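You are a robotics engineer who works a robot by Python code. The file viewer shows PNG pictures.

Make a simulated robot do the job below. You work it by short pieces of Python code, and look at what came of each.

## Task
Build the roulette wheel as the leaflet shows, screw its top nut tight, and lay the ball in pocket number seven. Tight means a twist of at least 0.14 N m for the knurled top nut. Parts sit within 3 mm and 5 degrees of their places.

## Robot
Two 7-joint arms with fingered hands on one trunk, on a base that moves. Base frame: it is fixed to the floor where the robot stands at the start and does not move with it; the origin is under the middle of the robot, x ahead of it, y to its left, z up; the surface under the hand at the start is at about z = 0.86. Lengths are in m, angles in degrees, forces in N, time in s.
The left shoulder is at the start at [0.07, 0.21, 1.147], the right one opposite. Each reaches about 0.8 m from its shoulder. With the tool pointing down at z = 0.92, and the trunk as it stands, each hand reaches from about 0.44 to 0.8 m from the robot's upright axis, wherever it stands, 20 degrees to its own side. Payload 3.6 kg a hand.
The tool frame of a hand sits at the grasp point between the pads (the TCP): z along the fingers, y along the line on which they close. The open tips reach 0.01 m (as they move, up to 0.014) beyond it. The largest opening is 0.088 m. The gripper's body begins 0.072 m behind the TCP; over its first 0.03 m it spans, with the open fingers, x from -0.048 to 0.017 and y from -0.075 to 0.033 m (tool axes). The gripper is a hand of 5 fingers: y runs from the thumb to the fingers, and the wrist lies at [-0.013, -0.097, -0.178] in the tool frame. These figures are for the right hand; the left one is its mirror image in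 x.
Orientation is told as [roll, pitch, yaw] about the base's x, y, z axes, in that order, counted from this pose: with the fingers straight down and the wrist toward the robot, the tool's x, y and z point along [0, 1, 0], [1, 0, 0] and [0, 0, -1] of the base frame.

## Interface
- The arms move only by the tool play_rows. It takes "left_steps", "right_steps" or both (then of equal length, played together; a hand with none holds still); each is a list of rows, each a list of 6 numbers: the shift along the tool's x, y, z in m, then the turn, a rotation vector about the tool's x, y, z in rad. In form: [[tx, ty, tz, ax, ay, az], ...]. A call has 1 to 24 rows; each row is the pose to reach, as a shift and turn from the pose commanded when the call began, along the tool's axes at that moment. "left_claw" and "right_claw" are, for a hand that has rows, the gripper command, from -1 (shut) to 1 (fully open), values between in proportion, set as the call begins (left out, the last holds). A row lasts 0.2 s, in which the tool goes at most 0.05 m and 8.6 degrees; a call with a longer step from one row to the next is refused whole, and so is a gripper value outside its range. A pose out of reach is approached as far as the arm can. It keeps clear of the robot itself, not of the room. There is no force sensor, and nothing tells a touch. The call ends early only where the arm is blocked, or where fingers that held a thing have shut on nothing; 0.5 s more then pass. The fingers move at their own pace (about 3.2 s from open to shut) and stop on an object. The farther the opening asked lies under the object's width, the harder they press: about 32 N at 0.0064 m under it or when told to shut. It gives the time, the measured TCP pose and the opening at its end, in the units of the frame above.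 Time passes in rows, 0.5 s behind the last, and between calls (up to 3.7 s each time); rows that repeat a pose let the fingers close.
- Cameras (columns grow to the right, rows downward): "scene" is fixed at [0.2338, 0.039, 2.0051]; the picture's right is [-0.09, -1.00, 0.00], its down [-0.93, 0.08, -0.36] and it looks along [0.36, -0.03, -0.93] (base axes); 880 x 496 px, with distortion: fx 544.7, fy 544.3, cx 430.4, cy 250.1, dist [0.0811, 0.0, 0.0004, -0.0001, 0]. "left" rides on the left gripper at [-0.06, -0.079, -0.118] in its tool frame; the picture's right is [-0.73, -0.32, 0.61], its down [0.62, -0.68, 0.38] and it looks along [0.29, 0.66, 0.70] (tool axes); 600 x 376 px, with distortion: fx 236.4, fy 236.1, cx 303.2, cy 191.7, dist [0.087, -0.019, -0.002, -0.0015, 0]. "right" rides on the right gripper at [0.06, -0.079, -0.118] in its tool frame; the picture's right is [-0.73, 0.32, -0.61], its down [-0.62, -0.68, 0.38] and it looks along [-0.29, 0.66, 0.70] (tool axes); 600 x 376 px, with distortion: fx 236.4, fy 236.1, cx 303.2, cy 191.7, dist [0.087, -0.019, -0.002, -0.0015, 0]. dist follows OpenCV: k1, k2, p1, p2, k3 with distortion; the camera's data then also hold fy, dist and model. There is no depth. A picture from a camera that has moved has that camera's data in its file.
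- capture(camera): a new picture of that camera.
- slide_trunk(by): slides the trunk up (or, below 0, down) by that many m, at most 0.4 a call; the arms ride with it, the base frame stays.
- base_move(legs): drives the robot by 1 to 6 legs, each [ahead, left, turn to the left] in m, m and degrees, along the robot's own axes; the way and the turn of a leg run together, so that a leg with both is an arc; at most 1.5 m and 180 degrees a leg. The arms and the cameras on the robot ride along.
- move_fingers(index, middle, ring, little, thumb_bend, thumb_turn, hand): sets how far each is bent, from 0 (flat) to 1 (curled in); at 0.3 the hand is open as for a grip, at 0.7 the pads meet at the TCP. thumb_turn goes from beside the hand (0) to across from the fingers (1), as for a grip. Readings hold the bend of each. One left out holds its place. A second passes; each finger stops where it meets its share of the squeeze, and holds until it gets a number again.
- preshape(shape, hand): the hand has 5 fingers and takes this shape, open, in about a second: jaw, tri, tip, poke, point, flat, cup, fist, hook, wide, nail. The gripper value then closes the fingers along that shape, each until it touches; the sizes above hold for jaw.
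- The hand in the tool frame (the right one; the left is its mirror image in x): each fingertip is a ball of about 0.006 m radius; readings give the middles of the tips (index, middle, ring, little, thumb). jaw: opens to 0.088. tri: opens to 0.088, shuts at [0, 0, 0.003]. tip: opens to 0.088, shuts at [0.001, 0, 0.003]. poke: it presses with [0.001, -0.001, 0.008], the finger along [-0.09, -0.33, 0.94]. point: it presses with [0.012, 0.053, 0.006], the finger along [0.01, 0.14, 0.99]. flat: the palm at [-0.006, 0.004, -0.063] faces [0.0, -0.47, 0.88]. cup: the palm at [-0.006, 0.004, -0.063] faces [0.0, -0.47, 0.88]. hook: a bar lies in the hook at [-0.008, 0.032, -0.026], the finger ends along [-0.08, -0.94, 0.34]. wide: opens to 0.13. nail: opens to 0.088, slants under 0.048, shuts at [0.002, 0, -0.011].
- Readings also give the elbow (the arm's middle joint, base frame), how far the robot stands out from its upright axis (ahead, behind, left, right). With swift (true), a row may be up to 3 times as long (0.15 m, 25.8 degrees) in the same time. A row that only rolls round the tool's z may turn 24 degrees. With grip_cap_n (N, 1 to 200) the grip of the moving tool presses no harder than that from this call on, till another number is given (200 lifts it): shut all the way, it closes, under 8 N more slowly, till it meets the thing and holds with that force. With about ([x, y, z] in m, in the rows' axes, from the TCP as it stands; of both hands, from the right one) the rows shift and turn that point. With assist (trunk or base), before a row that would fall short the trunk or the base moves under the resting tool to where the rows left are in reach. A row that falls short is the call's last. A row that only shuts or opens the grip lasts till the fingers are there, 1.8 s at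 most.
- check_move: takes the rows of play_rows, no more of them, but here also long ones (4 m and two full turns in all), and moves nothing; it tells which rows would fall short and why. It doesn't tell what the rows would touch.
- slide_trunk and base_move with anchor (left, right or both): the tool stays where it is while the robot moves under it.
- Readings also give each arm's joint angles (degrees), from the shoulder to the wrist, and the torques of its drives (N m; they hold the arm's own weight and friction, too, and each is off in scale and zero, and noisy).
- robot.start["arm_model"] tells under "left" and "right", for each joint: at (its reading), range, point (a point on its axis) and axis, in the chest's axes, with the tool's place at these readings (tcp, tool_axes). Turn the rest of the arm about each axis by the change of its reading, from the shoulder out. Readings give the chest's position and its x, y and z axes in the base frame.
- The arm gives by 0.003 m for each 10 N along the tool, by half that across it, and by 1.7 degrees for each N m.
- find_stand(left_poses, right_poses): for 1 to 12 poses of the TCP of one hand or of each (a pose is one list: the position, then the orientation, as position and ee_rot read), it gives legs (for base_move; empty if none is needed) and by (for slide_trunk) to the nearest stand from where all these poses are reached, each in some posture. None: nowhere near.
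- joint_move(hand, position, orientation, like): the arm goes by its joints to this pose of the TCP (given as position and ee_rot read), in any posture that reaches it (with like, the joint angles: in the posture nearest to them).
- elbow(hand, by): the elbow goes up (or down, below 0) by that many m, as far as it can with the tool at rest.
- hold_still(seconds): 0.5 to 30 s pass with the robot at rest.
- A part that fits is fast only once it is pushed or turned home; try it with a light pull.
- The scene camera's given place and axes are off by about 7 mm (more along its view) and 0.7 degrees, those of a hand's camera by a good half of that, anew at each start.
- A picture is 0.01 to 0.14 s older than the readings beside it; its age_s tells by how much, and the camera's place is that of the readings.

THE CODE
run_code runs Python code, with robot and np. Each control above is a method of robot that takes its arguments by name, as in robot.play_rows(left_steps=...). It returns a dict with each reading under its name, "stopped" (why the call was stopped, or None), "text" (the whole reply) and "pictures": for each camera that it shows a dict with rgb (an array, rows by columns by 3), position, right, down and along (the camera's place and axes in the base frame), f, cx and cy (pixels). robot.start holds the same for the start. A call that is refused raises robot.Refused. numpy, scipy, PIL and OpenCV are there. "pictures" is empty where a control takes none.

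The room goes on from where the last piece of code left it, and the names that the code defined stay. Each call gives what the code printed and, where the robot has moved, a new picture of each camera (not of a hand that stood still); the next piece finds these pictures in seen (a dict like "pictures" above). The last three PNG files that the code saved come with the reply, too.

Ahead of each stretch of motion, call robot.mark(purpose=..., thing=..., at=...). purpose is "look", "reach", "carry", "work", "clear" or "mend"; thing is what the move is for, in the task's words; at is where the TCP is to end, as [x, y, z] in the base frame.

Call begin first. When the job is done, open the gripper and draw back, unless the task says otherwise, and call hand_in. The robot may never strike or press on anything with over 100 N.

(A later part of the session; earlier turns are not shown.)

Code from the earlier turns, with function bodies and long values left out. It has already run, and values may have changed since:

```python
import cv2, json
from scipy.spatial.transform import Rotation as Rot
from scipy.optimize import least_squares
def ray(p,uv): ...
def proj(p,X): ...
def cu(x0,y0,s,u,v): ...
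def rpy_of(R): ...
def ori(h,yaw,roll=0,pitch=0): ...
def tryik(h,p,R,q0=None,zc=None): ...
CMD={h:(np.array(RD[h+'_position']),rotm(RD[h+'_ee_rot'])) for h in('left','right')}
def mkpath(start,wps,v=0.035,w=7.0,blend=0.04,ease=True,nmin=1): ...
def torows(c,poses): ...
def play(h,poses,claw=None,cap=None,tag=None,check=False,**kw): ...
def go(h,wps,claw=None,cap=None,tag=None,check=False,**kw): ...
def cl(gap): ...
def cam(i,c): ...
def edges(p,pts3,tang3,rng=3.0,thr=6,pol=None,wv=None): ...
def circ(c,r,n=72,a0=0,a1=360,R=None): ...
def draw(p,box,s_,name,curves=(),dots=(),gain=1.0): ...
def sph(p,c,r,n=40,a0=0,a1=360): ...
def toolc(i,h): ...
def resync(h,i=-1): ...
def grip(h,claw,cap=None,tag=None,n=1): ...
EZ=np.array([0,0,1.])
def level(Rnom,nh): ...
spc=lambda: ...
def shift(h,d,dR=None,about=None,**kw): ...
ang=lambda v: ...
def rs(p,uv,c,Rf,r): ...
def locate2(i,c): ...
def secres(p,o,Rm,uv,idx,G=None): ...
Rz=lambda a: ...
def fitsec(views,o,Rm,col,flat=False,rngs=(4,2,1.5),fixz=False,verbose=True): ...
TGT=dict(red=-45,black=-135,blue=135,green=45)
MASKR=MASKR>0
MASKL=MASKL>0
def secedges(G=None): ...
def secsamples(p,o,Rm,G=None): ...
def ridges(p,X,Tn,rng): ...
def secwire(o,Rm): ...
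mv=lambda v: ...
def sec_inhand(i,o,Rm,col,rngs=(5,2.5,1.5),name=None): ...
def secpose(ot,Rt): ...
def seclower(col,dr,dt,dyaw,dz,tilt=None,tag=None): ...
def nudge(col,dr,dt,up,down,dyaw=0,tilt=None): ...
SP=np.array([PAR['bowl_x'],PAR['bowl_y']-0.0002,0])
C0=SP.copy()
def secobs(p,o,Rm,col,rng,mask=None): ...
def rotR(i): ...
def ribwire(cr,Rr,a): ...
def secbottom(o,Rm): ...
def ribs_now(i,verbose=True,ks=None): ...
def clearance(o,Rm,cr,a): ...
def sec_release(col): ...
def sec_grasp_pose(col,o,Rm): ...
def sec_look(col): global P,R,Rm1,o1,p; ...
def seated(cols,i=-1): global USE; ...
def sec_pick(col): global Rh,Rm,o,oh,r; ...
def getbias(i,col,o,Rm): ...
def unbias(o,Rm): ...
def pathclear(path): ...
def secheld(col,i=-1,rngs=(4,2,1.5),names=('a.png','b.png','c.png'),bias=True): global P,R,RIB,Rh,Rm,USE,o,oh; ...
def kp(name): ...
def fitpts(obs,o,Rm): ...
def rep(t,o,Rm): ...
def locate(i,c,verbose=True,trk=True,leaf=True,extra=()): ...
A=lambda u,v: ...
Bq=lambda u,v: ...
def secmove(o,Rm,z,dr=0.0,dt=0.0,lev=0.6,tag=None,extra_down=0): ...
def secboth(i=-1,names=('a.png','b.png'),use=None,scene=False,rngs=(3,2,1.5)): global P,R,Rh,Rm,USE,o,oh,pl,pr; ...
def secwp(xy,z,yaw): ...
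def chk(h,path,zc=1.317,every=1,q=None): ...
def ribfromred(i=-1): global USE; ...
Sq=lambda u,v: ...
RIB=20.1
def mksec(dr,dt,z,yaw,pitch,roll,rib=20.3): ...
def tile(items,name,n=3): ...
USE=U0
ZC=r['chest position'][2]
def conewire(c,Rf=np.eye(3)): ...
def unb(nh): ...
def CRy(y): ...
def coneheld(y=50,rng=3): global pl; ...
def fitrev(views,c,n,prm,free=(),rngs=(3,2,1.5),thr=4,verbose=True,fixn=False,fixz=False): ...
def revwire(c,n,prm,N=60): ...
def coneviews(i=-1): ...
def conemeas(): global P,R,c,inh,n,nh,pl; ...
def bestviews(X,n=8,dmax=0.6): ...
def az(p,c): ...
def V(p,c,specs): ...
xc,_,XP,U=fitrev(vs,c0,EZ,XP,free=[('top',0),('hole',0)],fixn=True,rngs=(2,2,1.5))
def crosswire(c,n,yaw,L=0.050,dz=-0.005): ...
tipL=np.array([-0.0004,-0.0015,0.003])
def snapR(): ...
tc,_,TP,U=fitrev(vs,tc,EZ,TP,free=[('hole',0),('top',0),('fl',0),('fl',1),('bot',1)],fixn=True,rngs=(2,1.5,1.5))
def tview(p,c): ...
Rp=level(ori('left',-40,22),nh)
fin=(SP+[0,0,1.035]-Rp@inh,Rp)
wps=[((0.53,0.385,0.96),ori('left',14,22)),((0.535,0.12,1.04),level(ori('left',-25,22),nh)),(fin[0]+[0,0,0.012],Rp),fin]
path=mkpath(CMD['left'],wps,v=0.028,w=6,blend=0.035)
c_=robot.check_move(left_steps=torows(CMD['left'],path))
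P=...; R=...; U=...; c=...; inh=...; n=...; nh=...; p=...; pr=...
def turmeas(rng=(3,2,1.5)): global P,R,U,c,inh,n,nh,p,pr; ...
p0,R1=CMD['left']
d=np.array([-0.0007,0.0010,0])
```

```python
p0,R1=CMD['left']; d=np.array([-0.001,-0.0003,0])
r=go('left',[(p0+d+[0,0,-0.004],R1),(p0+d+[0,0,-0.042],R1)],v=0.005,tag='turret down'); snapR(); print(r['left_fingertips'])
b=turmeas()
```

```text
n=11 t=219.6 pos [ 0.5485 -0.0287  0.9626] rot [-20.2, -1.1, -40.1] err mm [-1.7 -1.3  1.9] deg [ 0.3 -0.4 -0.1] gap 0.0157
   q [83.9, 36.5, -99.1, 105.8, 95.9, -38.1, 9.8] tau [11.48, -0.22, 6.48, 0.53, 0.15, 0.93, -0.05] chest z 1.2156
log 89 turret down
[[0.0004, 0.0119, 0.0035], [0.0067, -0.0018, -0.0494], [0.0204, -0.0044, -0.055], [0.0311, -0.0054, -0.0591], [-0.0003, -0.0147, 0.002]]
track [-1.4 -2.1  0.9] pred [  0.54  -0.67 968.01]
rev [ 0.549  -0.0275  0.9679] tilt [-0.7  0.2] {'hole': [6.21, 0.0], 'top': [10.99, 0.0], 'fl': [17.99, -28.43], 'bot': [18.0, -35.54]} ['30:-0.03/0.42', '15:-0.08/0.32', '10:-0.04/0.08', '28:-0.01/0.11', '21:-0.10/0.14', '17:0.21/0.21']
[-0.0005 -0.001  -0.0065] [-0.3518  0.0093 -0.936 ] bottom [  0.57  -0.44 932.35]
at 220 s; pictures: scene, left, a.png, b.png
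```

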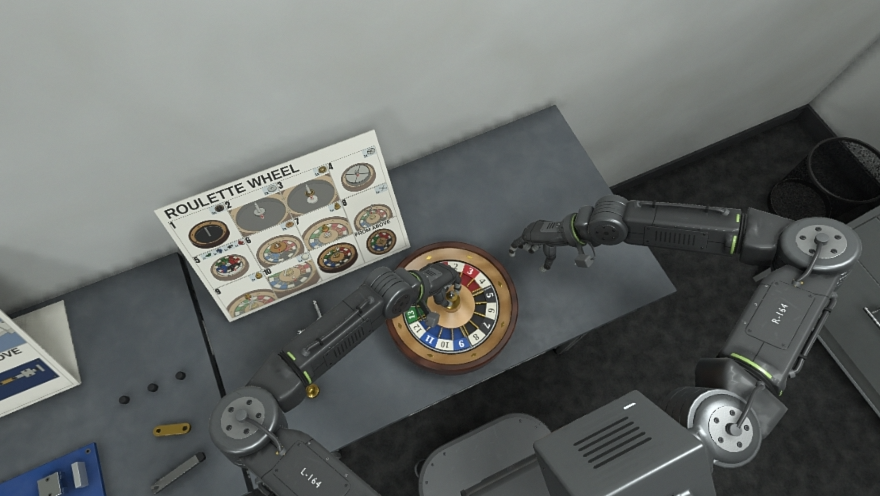

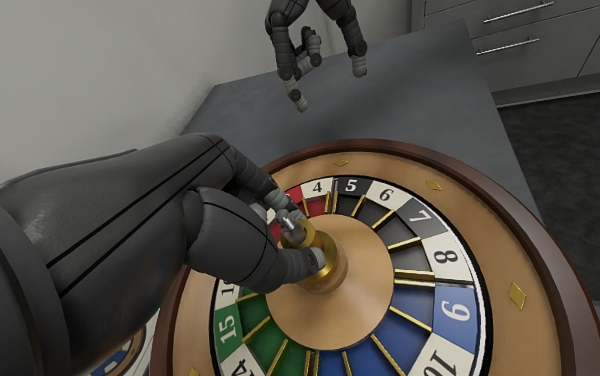

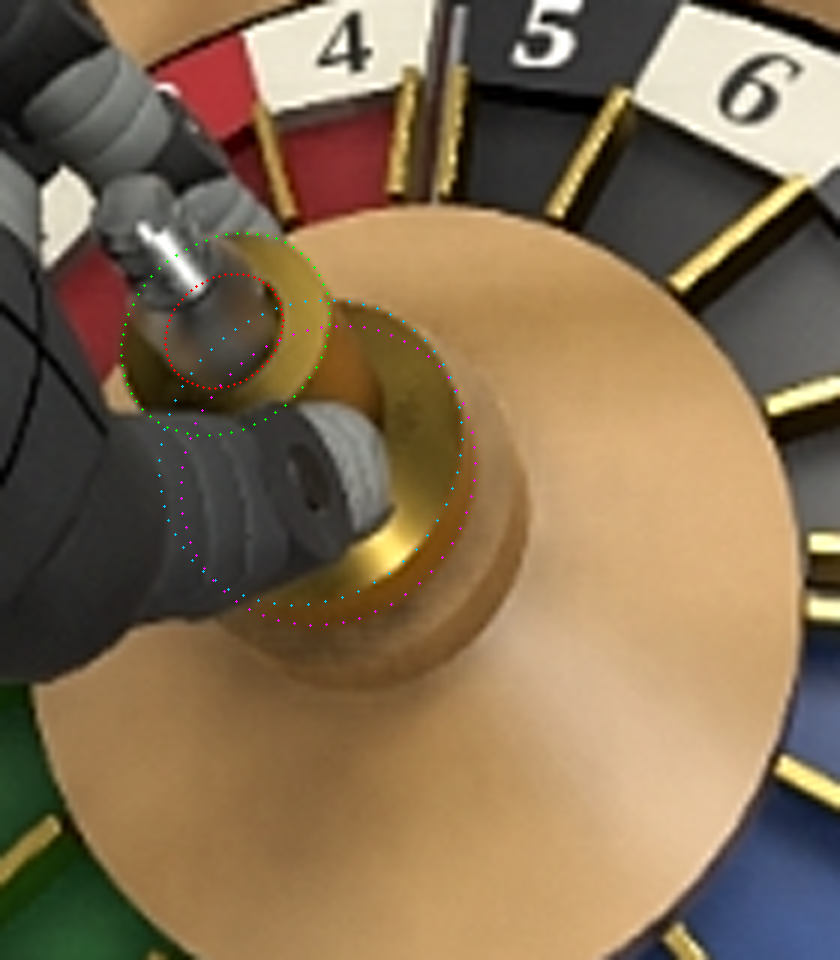

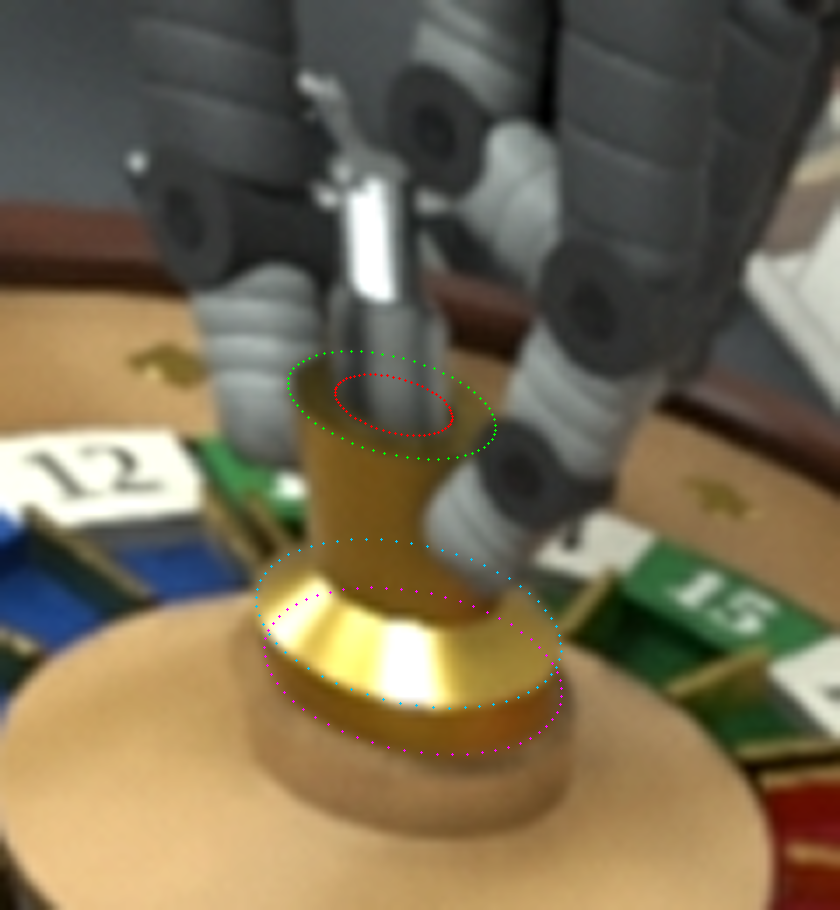

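```python
r=shift('left',[0,0.0002,-0.0024],v=0.0015)
Rx0=ori('left',-27.5,5); GX=np.r_[xc[:2],0.8685]-Rx0@tipL
print(tryik('left',GX,Rx0,np.array(r['left_joint angles']),ZC))
p0,R1=CMD['left']
robot.mark(purpose='clear',thing='brass turret',at=(p0+[0.018,0.022,0.025]).tolist())
r=play('left',[(p0,R1)]*2,claw=cl(0.038),tag='turret released'); snapR(); print(r['left_fingertips'])
assert r['left_finger_gap']>0.032
robot.mark(purpose='reach',thing='cross handle of the roulette wheel',at=GX.tolist())
path=mkpath(CMD['left'],[(p0+[0.018,0.022,0.025],R1),((0.556,0.17,0.97),ori('left',-31,10)),(GX+[0,0,0.055],Rx0),(GX+[0,0,0.028],Rx0)],v=0.03,blend=0.02)
r=play('left',path,tag='over cross'); snapR()
locate(-1,'right'); pr=cam(-1,'right'); c0=SP+[0,0,0.966]
c,n,_,U=fitrev([V(pr,c0,[('fl',-100,100,24),('bot',-80,80,20),('top',-130,130,24)]),V(cam(-1,'scene'),c0,[('fl',-120,120,24)])],c0,EZ,TP)
draw(pr,(130,0,250,130),7,'b.png',revwire(c,n,TP),gain=1.2)
locate(-1,'left'); p=cam(-1,'left'); c,n,_,U=fitrev([V(p,xc,[('hole',0,360,24),('top',0,360,40)])],xc,EZ,XP,fixn=True,fixz=True,free=[('hole',0),('top',0)])
draw(p,(230,170,420,360),5,'a.png',crosswire(c,EZ,17.5),gain=1.3)
```

```text
n=4 t=220.7 pos [ 0.5498 -0.0301  0.9614] rot [-20.2, -1.3, -40.1] err mm [-0.4 -2.9  3.1] deg [ 0.2 -0.6 -0.1] gap 0.0161
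   q [83.6, 36.4, -99.0, 105.4, 96.0, -38.0, 9.4] tau [9.87, 0.37, 4.48, -0.23, -0.18, 0.14, -0.15] chest z 1.2149
([72, 59, -96, 88, 103, -35, -28], 0.0)
n=2 t=222.5 pos [ 0.5494 -0.0297  0.9598] rot [-20.3, -1.2, -40.1] err mm [-0.8 -2.5  1.5] deg [ 0.2 -0.4 -0.1] gap 0.0373
   q [83.4, 36.4, -99.1, 105.4, 95.7, -37.9, 9.4] tau [11.47, 0.32, 6.09, 0.69, 0.15, 0.54, -0.06] chest z 1.2158
log 90 turret released
[[0.0, 0.0254, 0.0037], [0.0078, -0.0031, -0.0409], [0.0208, -0.0062, -0.0468], [0.0306, -0.0064, -0.0525], [0.0002, -0.0262, 0.0032]]
n=13 t=226.4 pos [0.5485 0.2467 0.9032] rot [-4.8, -0.2, -27.7] err mm [ 1.5 -2.3  3.7] deg [ 0.1 -0.3 -0.2] gap 0.0376
   q [76.5, 60.9, -96.3, 92.5, 101.7, -38.1, -23.7] tau [10.38, 1.47, 5.92, 0.29, 0.13, 0.38, -0.01] chest z 1.2169
log 91 over cross
locate right 226 17 [ 0.39 -0.6  -0.51] [-0.067  0.025 -0.034] res 0.13
rev [ 0.5492 -0.0266  0.9671] tilt [-0.1  0.8] {'hole': [6.21, 0.0], 'top': [10.99, 0.0], 'fl': [17.99, -28.43], 'bot': [18.0, -35.54]} ['21:-0.15/0.16', '20:0.12/0.19', '17:0.04/0.07', '22:0.35/0.35']
locate left 28 22 [-0.19 -0.09  1.44] [ 0.029 -0.024  0.062] res 0.08
rev [0.5452 0.2488 0.8716] tilt [-0.  0.] {'hole': [6.26, 0.0], 'top': [13.1, 0.0]} ['24:-0.01/0.10', '33:-0.00/0.10']
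at 226 s; pictures: scene, left, b.png, a.png
```

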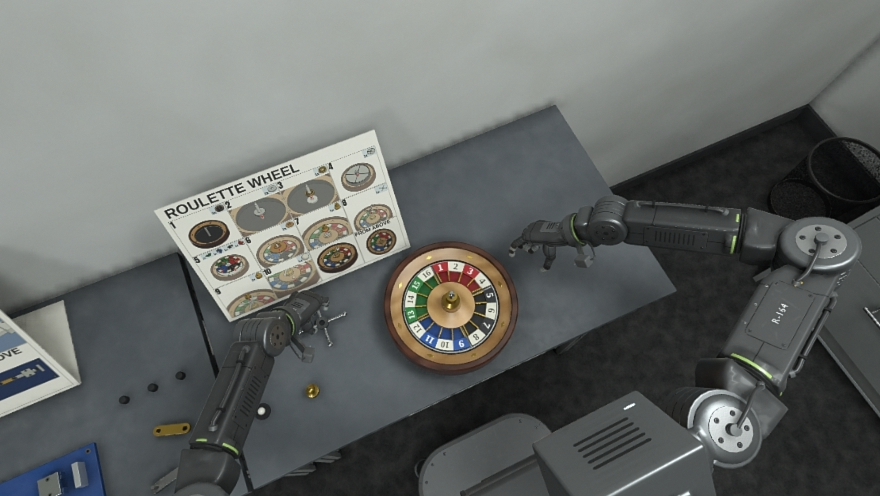

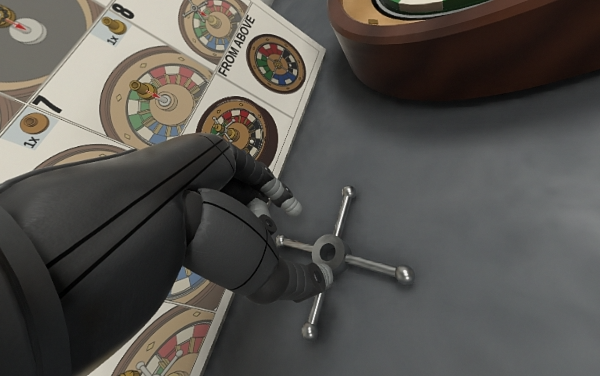

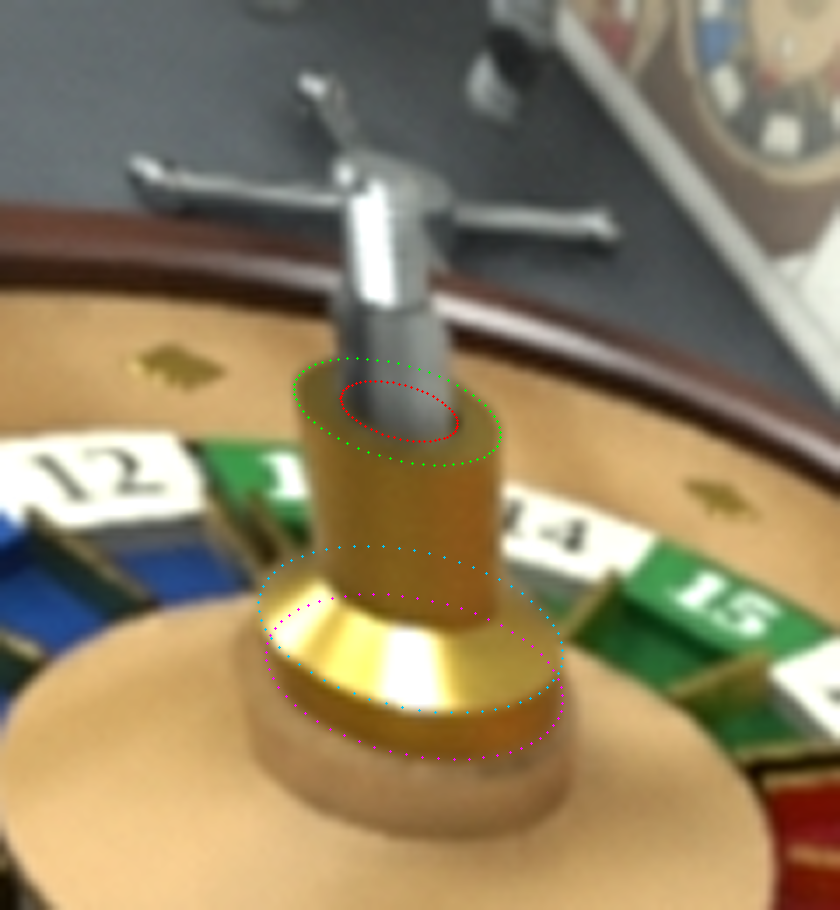

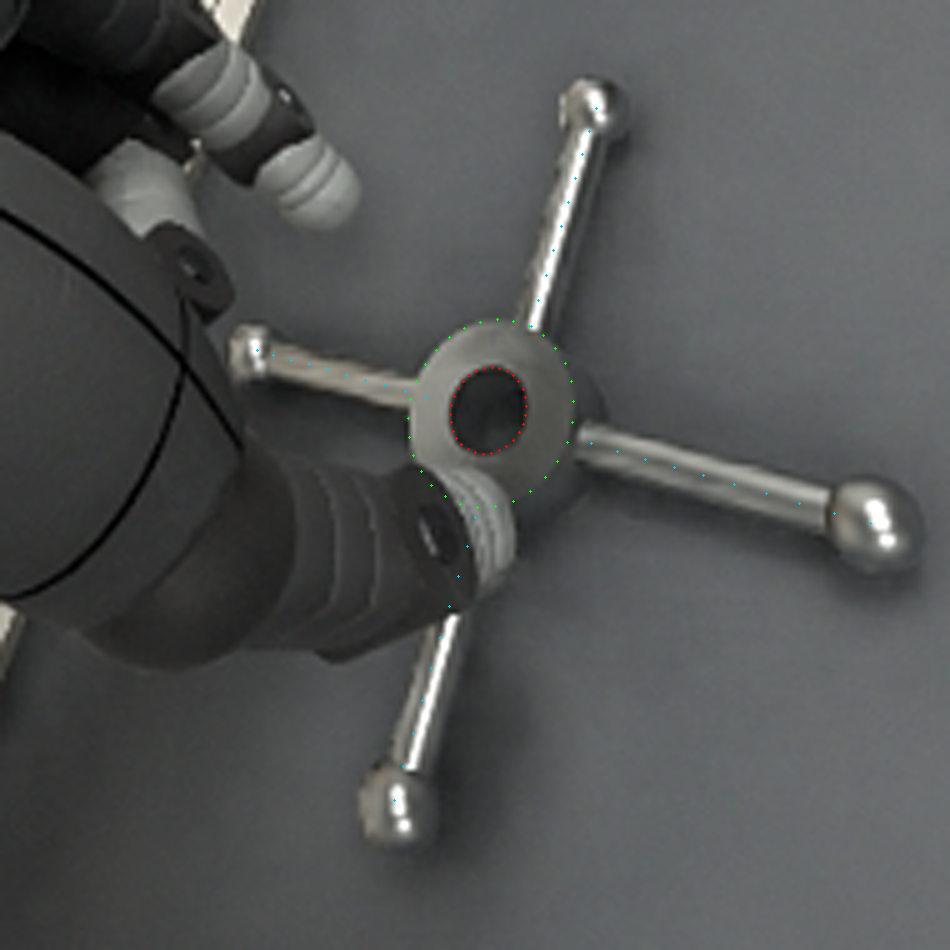

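```python
XP={'hole':[0.00626,0],'top':[0.0131,0]}; xc=c.copy()
resync('left'); GX=np.r_[xc[:2],0.8692]-Rx0@tipL
r=go('left',[(GX+[0,0,0.016],Rx0),(GX,Rx0)],v=0.008,tag='at cross'); snapR(); print(r['left_fingertips'])
locate(-1,'left'); p=cam(-1,'left'); P,R=toolc(-1,'left')
c,n,_,U=fitrev([V(p,xc,[('hole',0,360,24),('top',0,360,40)])],xc,EZ,XP,fixn=True,fixz=True)
print('tips rel',np.round((np.array(r['left_fingertips'])[[0,4]]@R.T+P-c)@Rz(-27.5)*1000,1))
draw(p,(220,150,410,340),5,'a.png',crosswire(c,EZ,17.5),gain=1.3)
```

```text
n=6 t=228.0 pos [0.5474 0.247  0.8731] rot [-5.3, -0.2, -27.6] err mm [ 0.6 -1.7  0.9] deg [-0.4 -0.  -0.1] gap 0.0376
   q [74.0, 59.0, -98.4, 89.2, 104.5, -34.3, -27.8] tau [10.24, 2.66, 5.84, 0.3, 0.23, 0.32, -0.05] chest z 1.2176
log 92 at cross
[[0.0, 0.0254, 0.0037], [0.0078, -0.0031, -0.0409], [0.0208, -0.0062, -0.0468], [0.0306, -0.0064, -0.0525], [0.0002, -0.0262, 0.0032]]
locate left 0 14 [ 0.67  0.63 -0.75] [-0.008  0.018  0.013] res 0.07
rev [0.5451 0.2488 0.8716] tilt [-0. -0.] {'hole': [6.26, 0.0], 'top': [13.1, 0.0]} ['20:0.06/0.06', '22:-0.09/0.12']
tips rel [[ 27.3  -0.6  -4.7]
 [-24.3  -0.4  -4.4]]
at 228 s; pictures: scene, left, a.png
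```

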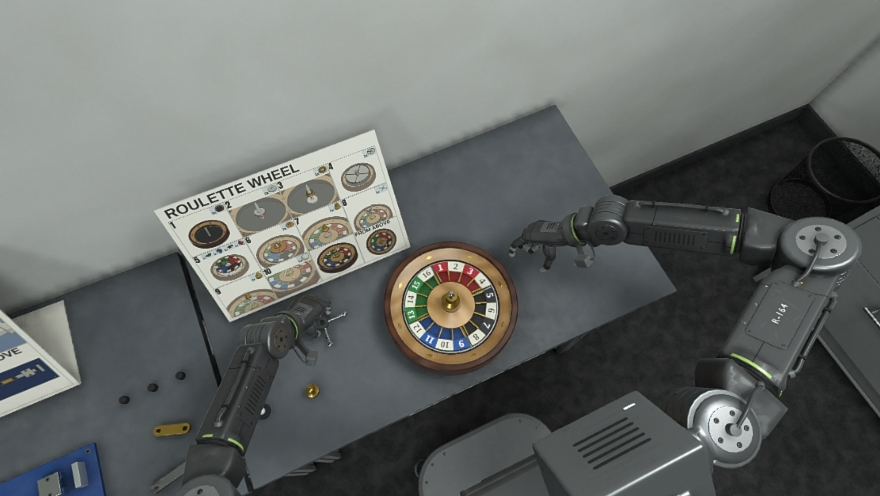

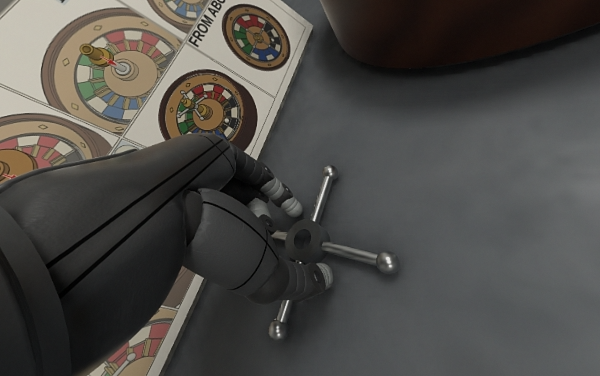

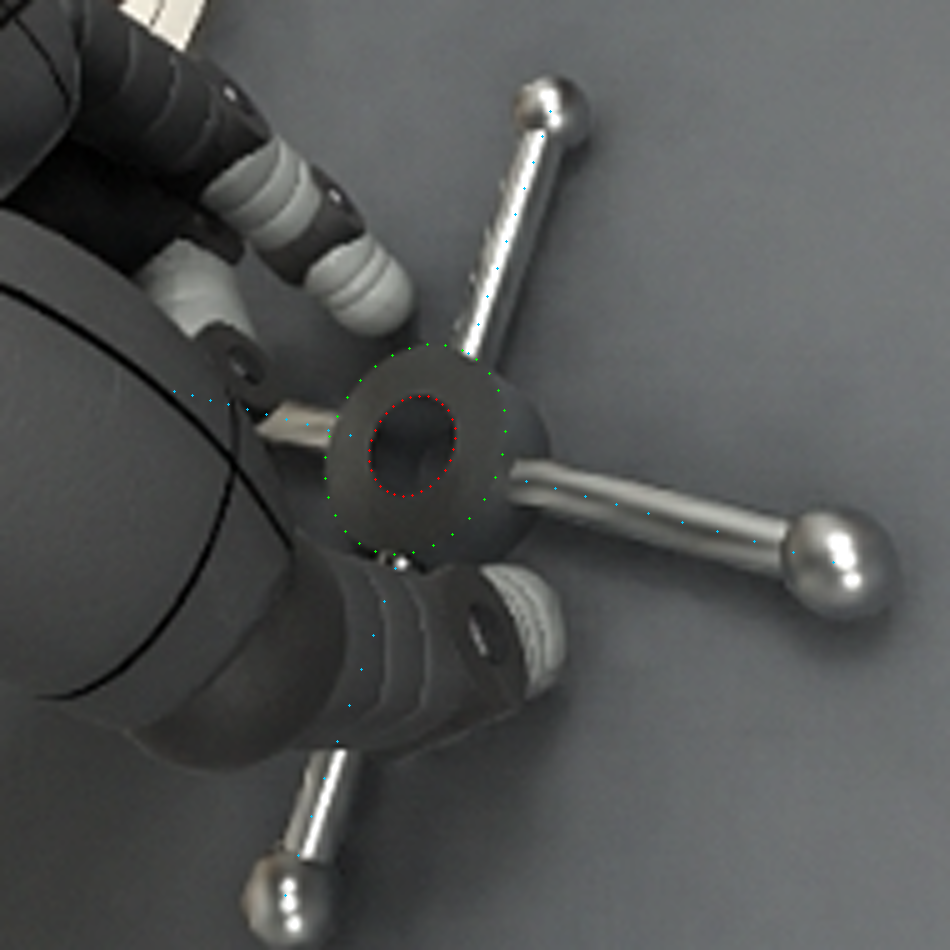

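```python
def fitcross(views,c,n,yaw,rngs=(4,2,1.5),free=False,verbose=True):
    """views: [(cam,[ball indices],use rings)]"""
    global XL
    c=np.array(c,float); Rm=Rot.from_rotvec(np.cross(EZ,n)).as_matrix()@Rz(yaw) if np.isscalar(yaw) else yaw
    for rg in rngs:
        bc=lambda c,Rm,k,g:c+Rm@(Rz(90*k)@[g[0],0,g[1]])
        UB=[(p,k,edges(p,*sph(p,bc(c,Rm,k,XL),XL[2],24),rng=min(rg,2) if p['f']>300 else rg,thr=5)[0]) for p,ks,_ in views for k in ks]
        UR=[(p,XP[nm][0],edges(p,*circ(c,XP[nm][0],N,0,360,Rm),rng=min(rg,3),thr=3)[0]) for p,_,ur in views if ur for nm,N in(('hole',20),('top',36))]
        def f(x,sep=False):
            R_=Rot.from_rotvec(x[3:6]).as_matrix()@Rm; c_=c+x[:3]; g=XL+x[6:9]; e=[]
            for p,k,uv in UB:
                if len(uv)<2: continue
                d=bc(c_,R_,k,g)-p['position']; L=np.linalg.norm(d); e.append((np.arccos(np.clip(ray(p,uv)@d/L,-1,1))-np.arcsin(g[2]/L))*p['f'])
            e+=[rs(p,uv,c_,R_,r_) for p,r_,uv in UR if len(uv)>1]
            return e if sep else np.concatenate(e+[x[:3]/0.02,x[3:6]/0.3,x[6:]/(0.003 if free else 1e-6)])
        so=least_squares(f,np.zeros(9),loss='soft_l1' if rg>2 else 'cauchy',f_scale=0.3,x_scale=[1e-3]*3+[1e-2]*3+[1e-3]*3)
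        e=f(so.x,True); c=c+so.x[:3]; Rm=Rot.from_rotvec(so.x[3:6]).as_matrix()@Rm; XL=XL+so.x[6:9]
    if verbose: print('cross',c,'yaw %.1f'%ang(Rm[:,0]),'tilt',np.round(np.degrees(Rm[:2,2]),1),np.round(XL*1000,2),['%d:%.2f/%.2f'%(len(x),np.median(x),np.median(np.abs(x))) for x in e])
    return c,Rm
def xwire(p,c,Rm): return [circ(c,XP['hole'][0],30,R=Rm)[0],circ(c,XP['top'][0],40,R=Rm)[0],np.concatenate([sph(p,c+Rm@(Rz(90*k)@[XL[0],0,XL[1]]),XL[2],24)[0] for k in range(4)]),circ(c-0.012*Rm[:,2],XP['top'][0],40,R=Rm)[0]]
XL=np.array([0.050,-0.0055,0.005])
c,Rm=fitcross([(cam(92,'left'),(1,2,3),1),(cam(91,'left'),(0,1,2,3),1),(cam(85,'left'),(0,1),0),(cam(80,'right'),(0,1,2,3),1)],xc,EZ,17.5,free=True,rngs=(2,2,1.5))
c,Rm=fitcross([(cam(92,'left'),(1,2,3),1)],c,EZ,Rm,rngs=(2,1.5))
r=grip('left',-1,cap=10,tag='cross gripped'); print(r['left_fingertips'])
locate(-1,'left'); p=cam(-1,'left'); P,R=toolc(-1,'left')
c,Rm=fitcross([(p,(1,2,3),1)],c,EZ,Rm); inh,Rh=R.T@(c-P),R.T@Rm
print('tips rel',np.round((np.array(r['left_fingertips'])[[0,4]]@R.T+P-c)@Rz(-27.5)*1000,1))
draw(p,(220,150,410,350),5,'a.png',xwire(p,c,Rm),gain=1.3)
if 0.015<r['left_finger_gap']<0.03 and Rm[2,2]>0.99:
    robot.mark(purpose='carry',thing='cross handle onto the spindle',at=(SP+[0,0,0.978]).tolist())
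    r=shift('left',[0,0,0.02],v=0.007,tag='cross lifted'); snapR(); print(r['left_fingertips'])
    locate(-1,'left'); p=cam(-1,'left'); P,R=toolc(-1,'left'); c,Rm=fitcross([(p,(1,2,3),1)],P+R@inh,EZ,R@Rh); inh,Rh=R.T@(c-P),R.T@Rm; print(inh)
    draw(p,(220,150,410,350),5,'b.png',xwire(p,c,Rm),gain=1.3)
```

```text
cross [0.5452 0.2487 0.8716] yaw 17.9 tilt [-0.  -1.3] [50.11 -6.38  4.5 ] ['21:-0.04/0.20', '8:0.32/0.57', '18:0.12/0.37', '13:0.27/0.52', '17:-0.25/0.42', '12:0.22/0.58', '14:0.59/0.88', '9:0.41/0.45', '17:-0.39/0.45', '14:-0.24/0.27', '15:-0.51/0.51', '17:0.04/0.40', '16:0.16/0.17', '19:0.00/0.06', '22:-0.13/0.23', '20:0.03/0.07', '31:0.03/0.16', '20:-0.50/0.50', '33:-0.07/0.24']
cross [0.5451 0.2488 0.8717] yaw 17.4 tilt [ 1.4 -0.3] [50.11 -6.38  4.5 ] ['21:-0.03/0.12', '11:0.25/0.90', '18:0.04/0.36', '19:0.11/0.15', '21:-0.03/0.14']
n=1 t=229.6 pos [0.5474 0.2473 0.8734] rot [-5.3, -0.3, -27.6] err mm [ 0.6 -1.4  1.2] deg [-0.4 -0.1 -0.1] gap 0.0198
   q [74.0, 59.0, -98.3, 89.2, 104.5, -34.4, -27.8] tau [10.39, 2.34, 5.95, 0.44, 0.21, 0.42, -0.04] chest z 1.2176
log 93 cross gripped
[[-0.0006, 0.0159, 0.0029], [0.0059, -0.0036, -0.0452], [0.0211, -0.0058, -0.051], [0.0301, -0.0058, -0.0562], [-0.0003, -0.0165, 0.0024]]
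locate left 0 14 [ 0.63  0.63 -0.69] [-0.005  0.022  0.013] res 0.08
cross [0.5484 0.2482 0.8694] yaw 17.3 tilt [-7.1 -0. ] [50.11 -6.38  4.5 ] ['10:-0.11/0.15', '11:-0.14/0.28', '14:0.05/0.12', '19:0.13/0.36', '25:0.17/0.52']
tips rel [[ 14.5  -1.8  -1.3]
 [-17.9  -1.4  -1. ]]
n=5 t=231.2 pos [0.5477 0.2465 0.8918] rot [-5.4, -0.3, -27.5] err mm [ 0.9 -2.2 -0.4] deg [-0.5 -0.1 -0. ] gap 0.0197
   q [76.0, 60.2, -97.7, 91.1, 103.7, -36.5, -25.8] tau [9.92, 1.74, 6.31, 0.34, 0.27, 0.43, -0.07] chest z 1.2176
log 94 cross lifted
[[-0.0006, 0.0159, 0.0029], [0.007, -0.0021, -0.0495], [0.021, -0.0036, -0.0544], [0.0303, -0.0038, -0.0591], [-0.0003, -0.0165, 0.0024]]
locate left 7 17 [0.34 0.57 0.3 ] [ 0.073 -0.034  0.018] res 0.13
cross [0.5492 0.2485 0.8888] yaw 18.0 tilt [-4.  -0.6] [50.11 -6.38  4.5 ] ['10:-0.17/0.23', '14:-0.09/0.28', '15:0.17/0.25', '17:0.21/0.25', '21:-0.08/0.32']
[0.0011 0.0015 0.0012]
at 231 s; pictures: scene, left, a.png, b.png
```

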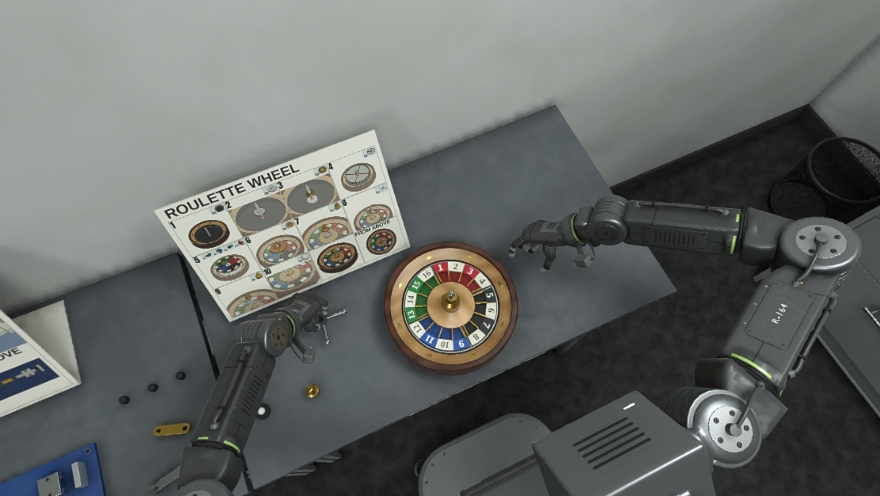

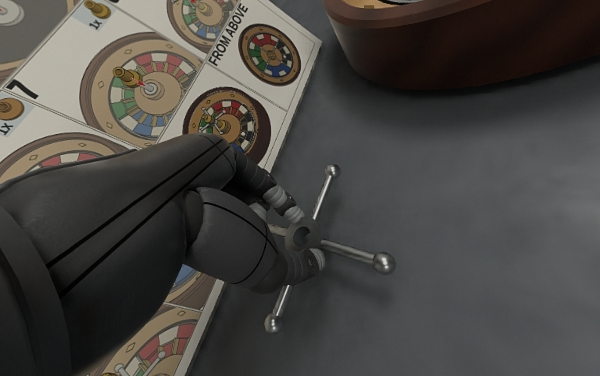

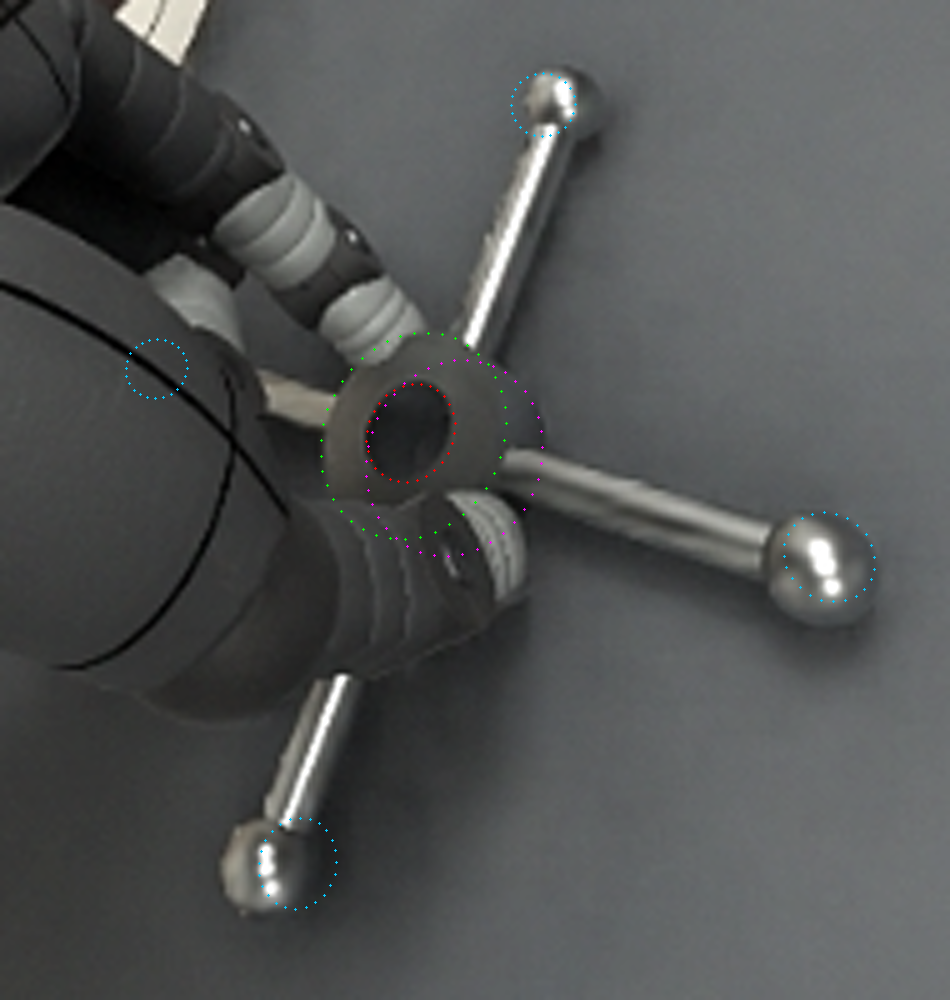

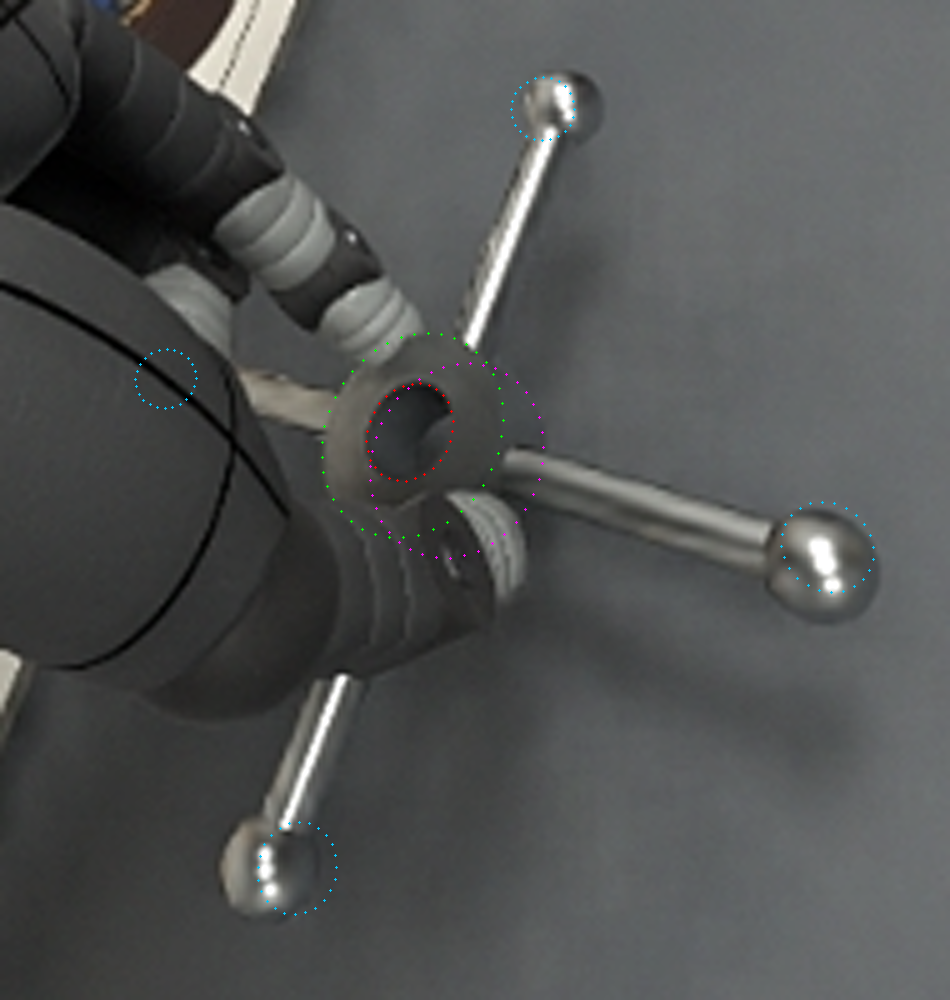

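```python
def xpt(k,g): return np.zeros(3) if k=='c' else Rz(90*k)@[g[0],0,g[1]]
def xfit(obs,c,Rm,free=False,flat=False):
    global XL
    def f(x):
        R_=Rot.from_rotvec(x[3:6]).as_matrix()@Rm; g=XL[:2]+x[6:]
        return np.concatenate([proj(p,c+x[:3]+R_@xpt(k,g))-uv for p,d in obs for k,uv in d.items()]+[x[6:]/(0.01 if free else 1e-6),x[3:5]/(1e-6 if flat else 10)])
    so=least_squares(f,np.zeros(8),x_scale=[1e-3]*3+[1e-2]*3+[1e-3]*2); XL[:2]+=so.x[6:]
    c=c+so.x[:3]; Rm=Rot.from_rotvec(so.x[3:6]).as_matrix()@Rm
    print('cross',c,'yaw %.1f'%ang(Rm[:,0]),'tilt',np.round(np.degrees(Rm[:2,2]),1),np.round(XL*1000,2),'res',np.round(so.fun[:-4],1)); return c,Rm
D=lambda x0,y0,s,d:{k:np.array(cu(x0,y0,s,*v)) for k,v in d.items()}
XL=np.array([0.050,-0.006,0.0055])
o92=(cam(92,'left'),D(220,150,5,{3:(552,111),2:(840,562),1:(290,902),'c':(413,446)}))
xfit([o92,(cam(91,'left'),D(230,170,5,{3:(594,108),2:(875,526),1:(400,806),0:(256,352),'c':(488,411)}))],xc,Rz(17.5),free=True,flat=True)
xfit([o92],xc,Rz(17.5))
XH=D(220,150,5,{3:(564,106),2:(822,563),1:(268,870),'c':(410,431)})
c,Rm=xfit([(cam(94,'left'),XH)],xc+[0,0,0.02],Rz(17.5)); P,R=toolc(94,'left'); inh,Rh=R.T@(c-P),R.T@Rm; print(inh)
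print('tips rel',np.round((np.array(r['left_fingertips'])[[0,4]]@R.T+P-c)@Rz(-27.5)*1000,1))
draw(cam(94,'left'),(220,150,410,350),5,'b.png',xwire(cam(94,'left'),c,Rm),gain=1.3)
def ribnow(i=-1,cams=('right','scene'),cols=('red','black','blue','green'),a0=None):
    global USE
    U0=USE; USE='wbf'; v=[]; a0=RIB if a0 is None else a0
    for k in cols:
        o_,R_,_=fitsec([(cam(i,c_),{'right':MASKR,'left':MASKL}.get(c_)) for c_ in cams],C0+[0,0,0.906],Rz(a0+TGT[k]),k,rngs=(2,1.5),flat=True,fixz=True,verbose=False)
        m=o_+R_@[0.08,0,0]-C0; v.append((ang(m)-TGT[k]+180)%360-180)
    USE=U0; print('rib by sector',np.round(v,2)); return float(np.mean(v))
locate(-1,'right'); print(ribnow())
```

```text
cross [0.5454 0.2489 0.8708] yaw 17.9 tilt [-0.  0.] [50.57 -5.39  5.5 ] res [-0.1  0.2  0.   0.1 -0.1 -0.1 -0.1  0.   0.4  0.1  0.2 -0.5 -0.5  0.1  0.1  0.3  0.1  0. ]
cross [0.5453 0.2489 0.8709] yaw 17.8 tilt [0.5 0.2] [50.57 -5.39  5.5 ] res [ 0.  0.  0.  0.  0. -0. -0. -0.]
cross [0.5481 0.2483 0.8902] yaw 15.2 tilt [ 1.2 -0.8] [50.57 -5.39  5.5 ] res [ 0.1  0.1  0.   0.   0.1  0.  -0.2 -0.1]
[ 0.0003  0.0006 -0.0001]
tips rel [[ 15.3  -1.2  -2.8]
 [-17.1  -0.8  -2.5]]
locate right 224 18 [ 0.44 -0.59 -0.53] [-0.071  0.015 -0.036] res 0.14
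rib by sector [20.45 19.86 19.81 20.6 ]
20.17853975790475
at 231 s; pictures: b.png
```

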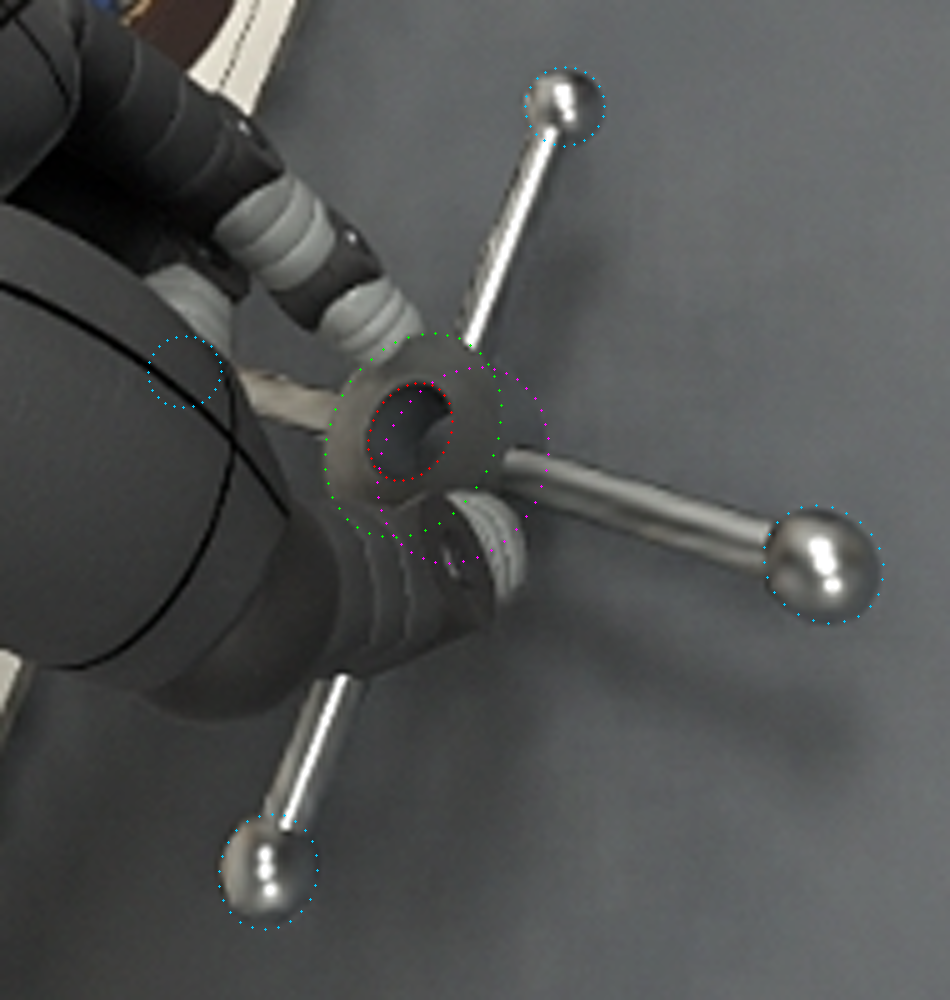

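```python
RIB=20.2
Rp=Rz(RIB)@Rh.T; print(rpy_of(Rp)); fin=(SP+[0,0,1.010]-Rp@inh,Rp)
p0,R1=CMD['left']
wps=[(p0+[0,-0.02,0.055],R1),((0.548,0.09,1.022),Rp),(fin[0]+[0,0,0.013],Rp),fin]
path=mkpath(CMD['left'],wps,v=0.024,w=6,blend=0.035); print(len(path))
c_=robot.check_move(left_steps=torows(CMD['left'],path)); print(c_['text'].split('\n')[0])
def track(pa,pb,uv,hw=9,sr=8):
    a=cv2.cvtColor(pa['rgb'],cv2.COLOR_RGB2GRAY).astype(np.float32); b=cv2.cvtColor(pb['rgb'],cv2.COLOR_RGB2GRAY).astype(np.float32)
    T=cv2.getRectSubPix(a,(2*hw+1,)*2,tuple(map(float,uv))); S=cv2.getRectSubPix(b,(2*(hw+sr)+1,)*2,tuple(map(float,uv)))
    up=lambda x:cv2.resize(x,None,fx=5,fy=5,interpolation=cv2.INTER_CUBIC); m=cv2.matchTemplate(up(S),up(T),cv2.TM_CCOEFF_NORMED); j=np.unravel_index(m.argmax(),m.shape)
    return np.array(uv)+np.array(j[::-1])/5-sr,float(m.max())
def xmeas():
    global p,pr,P,R,c,Rm
    locate(-1,'left',verbose=False); locate(-1,'right',verbose=False); p=cam(-1,'left'); pr=cam(-1,'right'); P,R=toolc(-1,'left'); c,Rm=P+R@inh,R@Rh
    print('track',np.round((P-CMD['left'][0])*1000,1),'pred bottom',np.round((c-0.011*Rm[:,2]-SP)*1000,2),'yaw %.1f'%ang(Rm[:,0]),'tilt',np.round(np.degrees(Rm[:2,2]),1))
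    draw(p,(220,150,410,350),5,'a.png',xwire(p,c,Rm)+[np.concatenate(spc()[:2])],gain=1.2)
    draw(pr,(90,0,280,110),7,'b.png',xwire(pr,c,Rm)+[np.concatenate(spc()[:2])],gain=1.2)
if 'every row' in c_['text']:
    r=play('left',path,tag='cross over spindle'); snapR(); print(r['left_fingertips']); xmeas()
```

```text
[ -5.3099  -1.7596 -22.6014]
17
every row is in reach
n=17 t=235.9 pos [ 0.5477 -0.0271  1.0097] rot [-5.6, -2.1, -22.9] err mm [-0.5  0.1 -0.2] deg [-0.4 -0.2 -0.3] gap 0.0197
   q [90.0, 36.1, -96.8, 121.6, 58.5, -54.1, 55.8] tau [11.32, 0.36, 6.26, 0.52, -0.12, 0.53, -0.08] chest z 1.2186
log 95 cross over spindle
[[-0.0006, 0.0159, 0.0029], [0.007, -0.0021, -0.0495], [0.021, -0.0036, -0.0544], [0.0303, -0.0038, -0.0591], [-0.0003, -0.0165, 0.0024]]
track [-0.2  0.2 -1.5] pred bottom [ -0.13   0.18 997.53] yaw 20.0 tilt [-0.1  0.3]
at 236 s; pictures: scene, left, a.png, b.png
```

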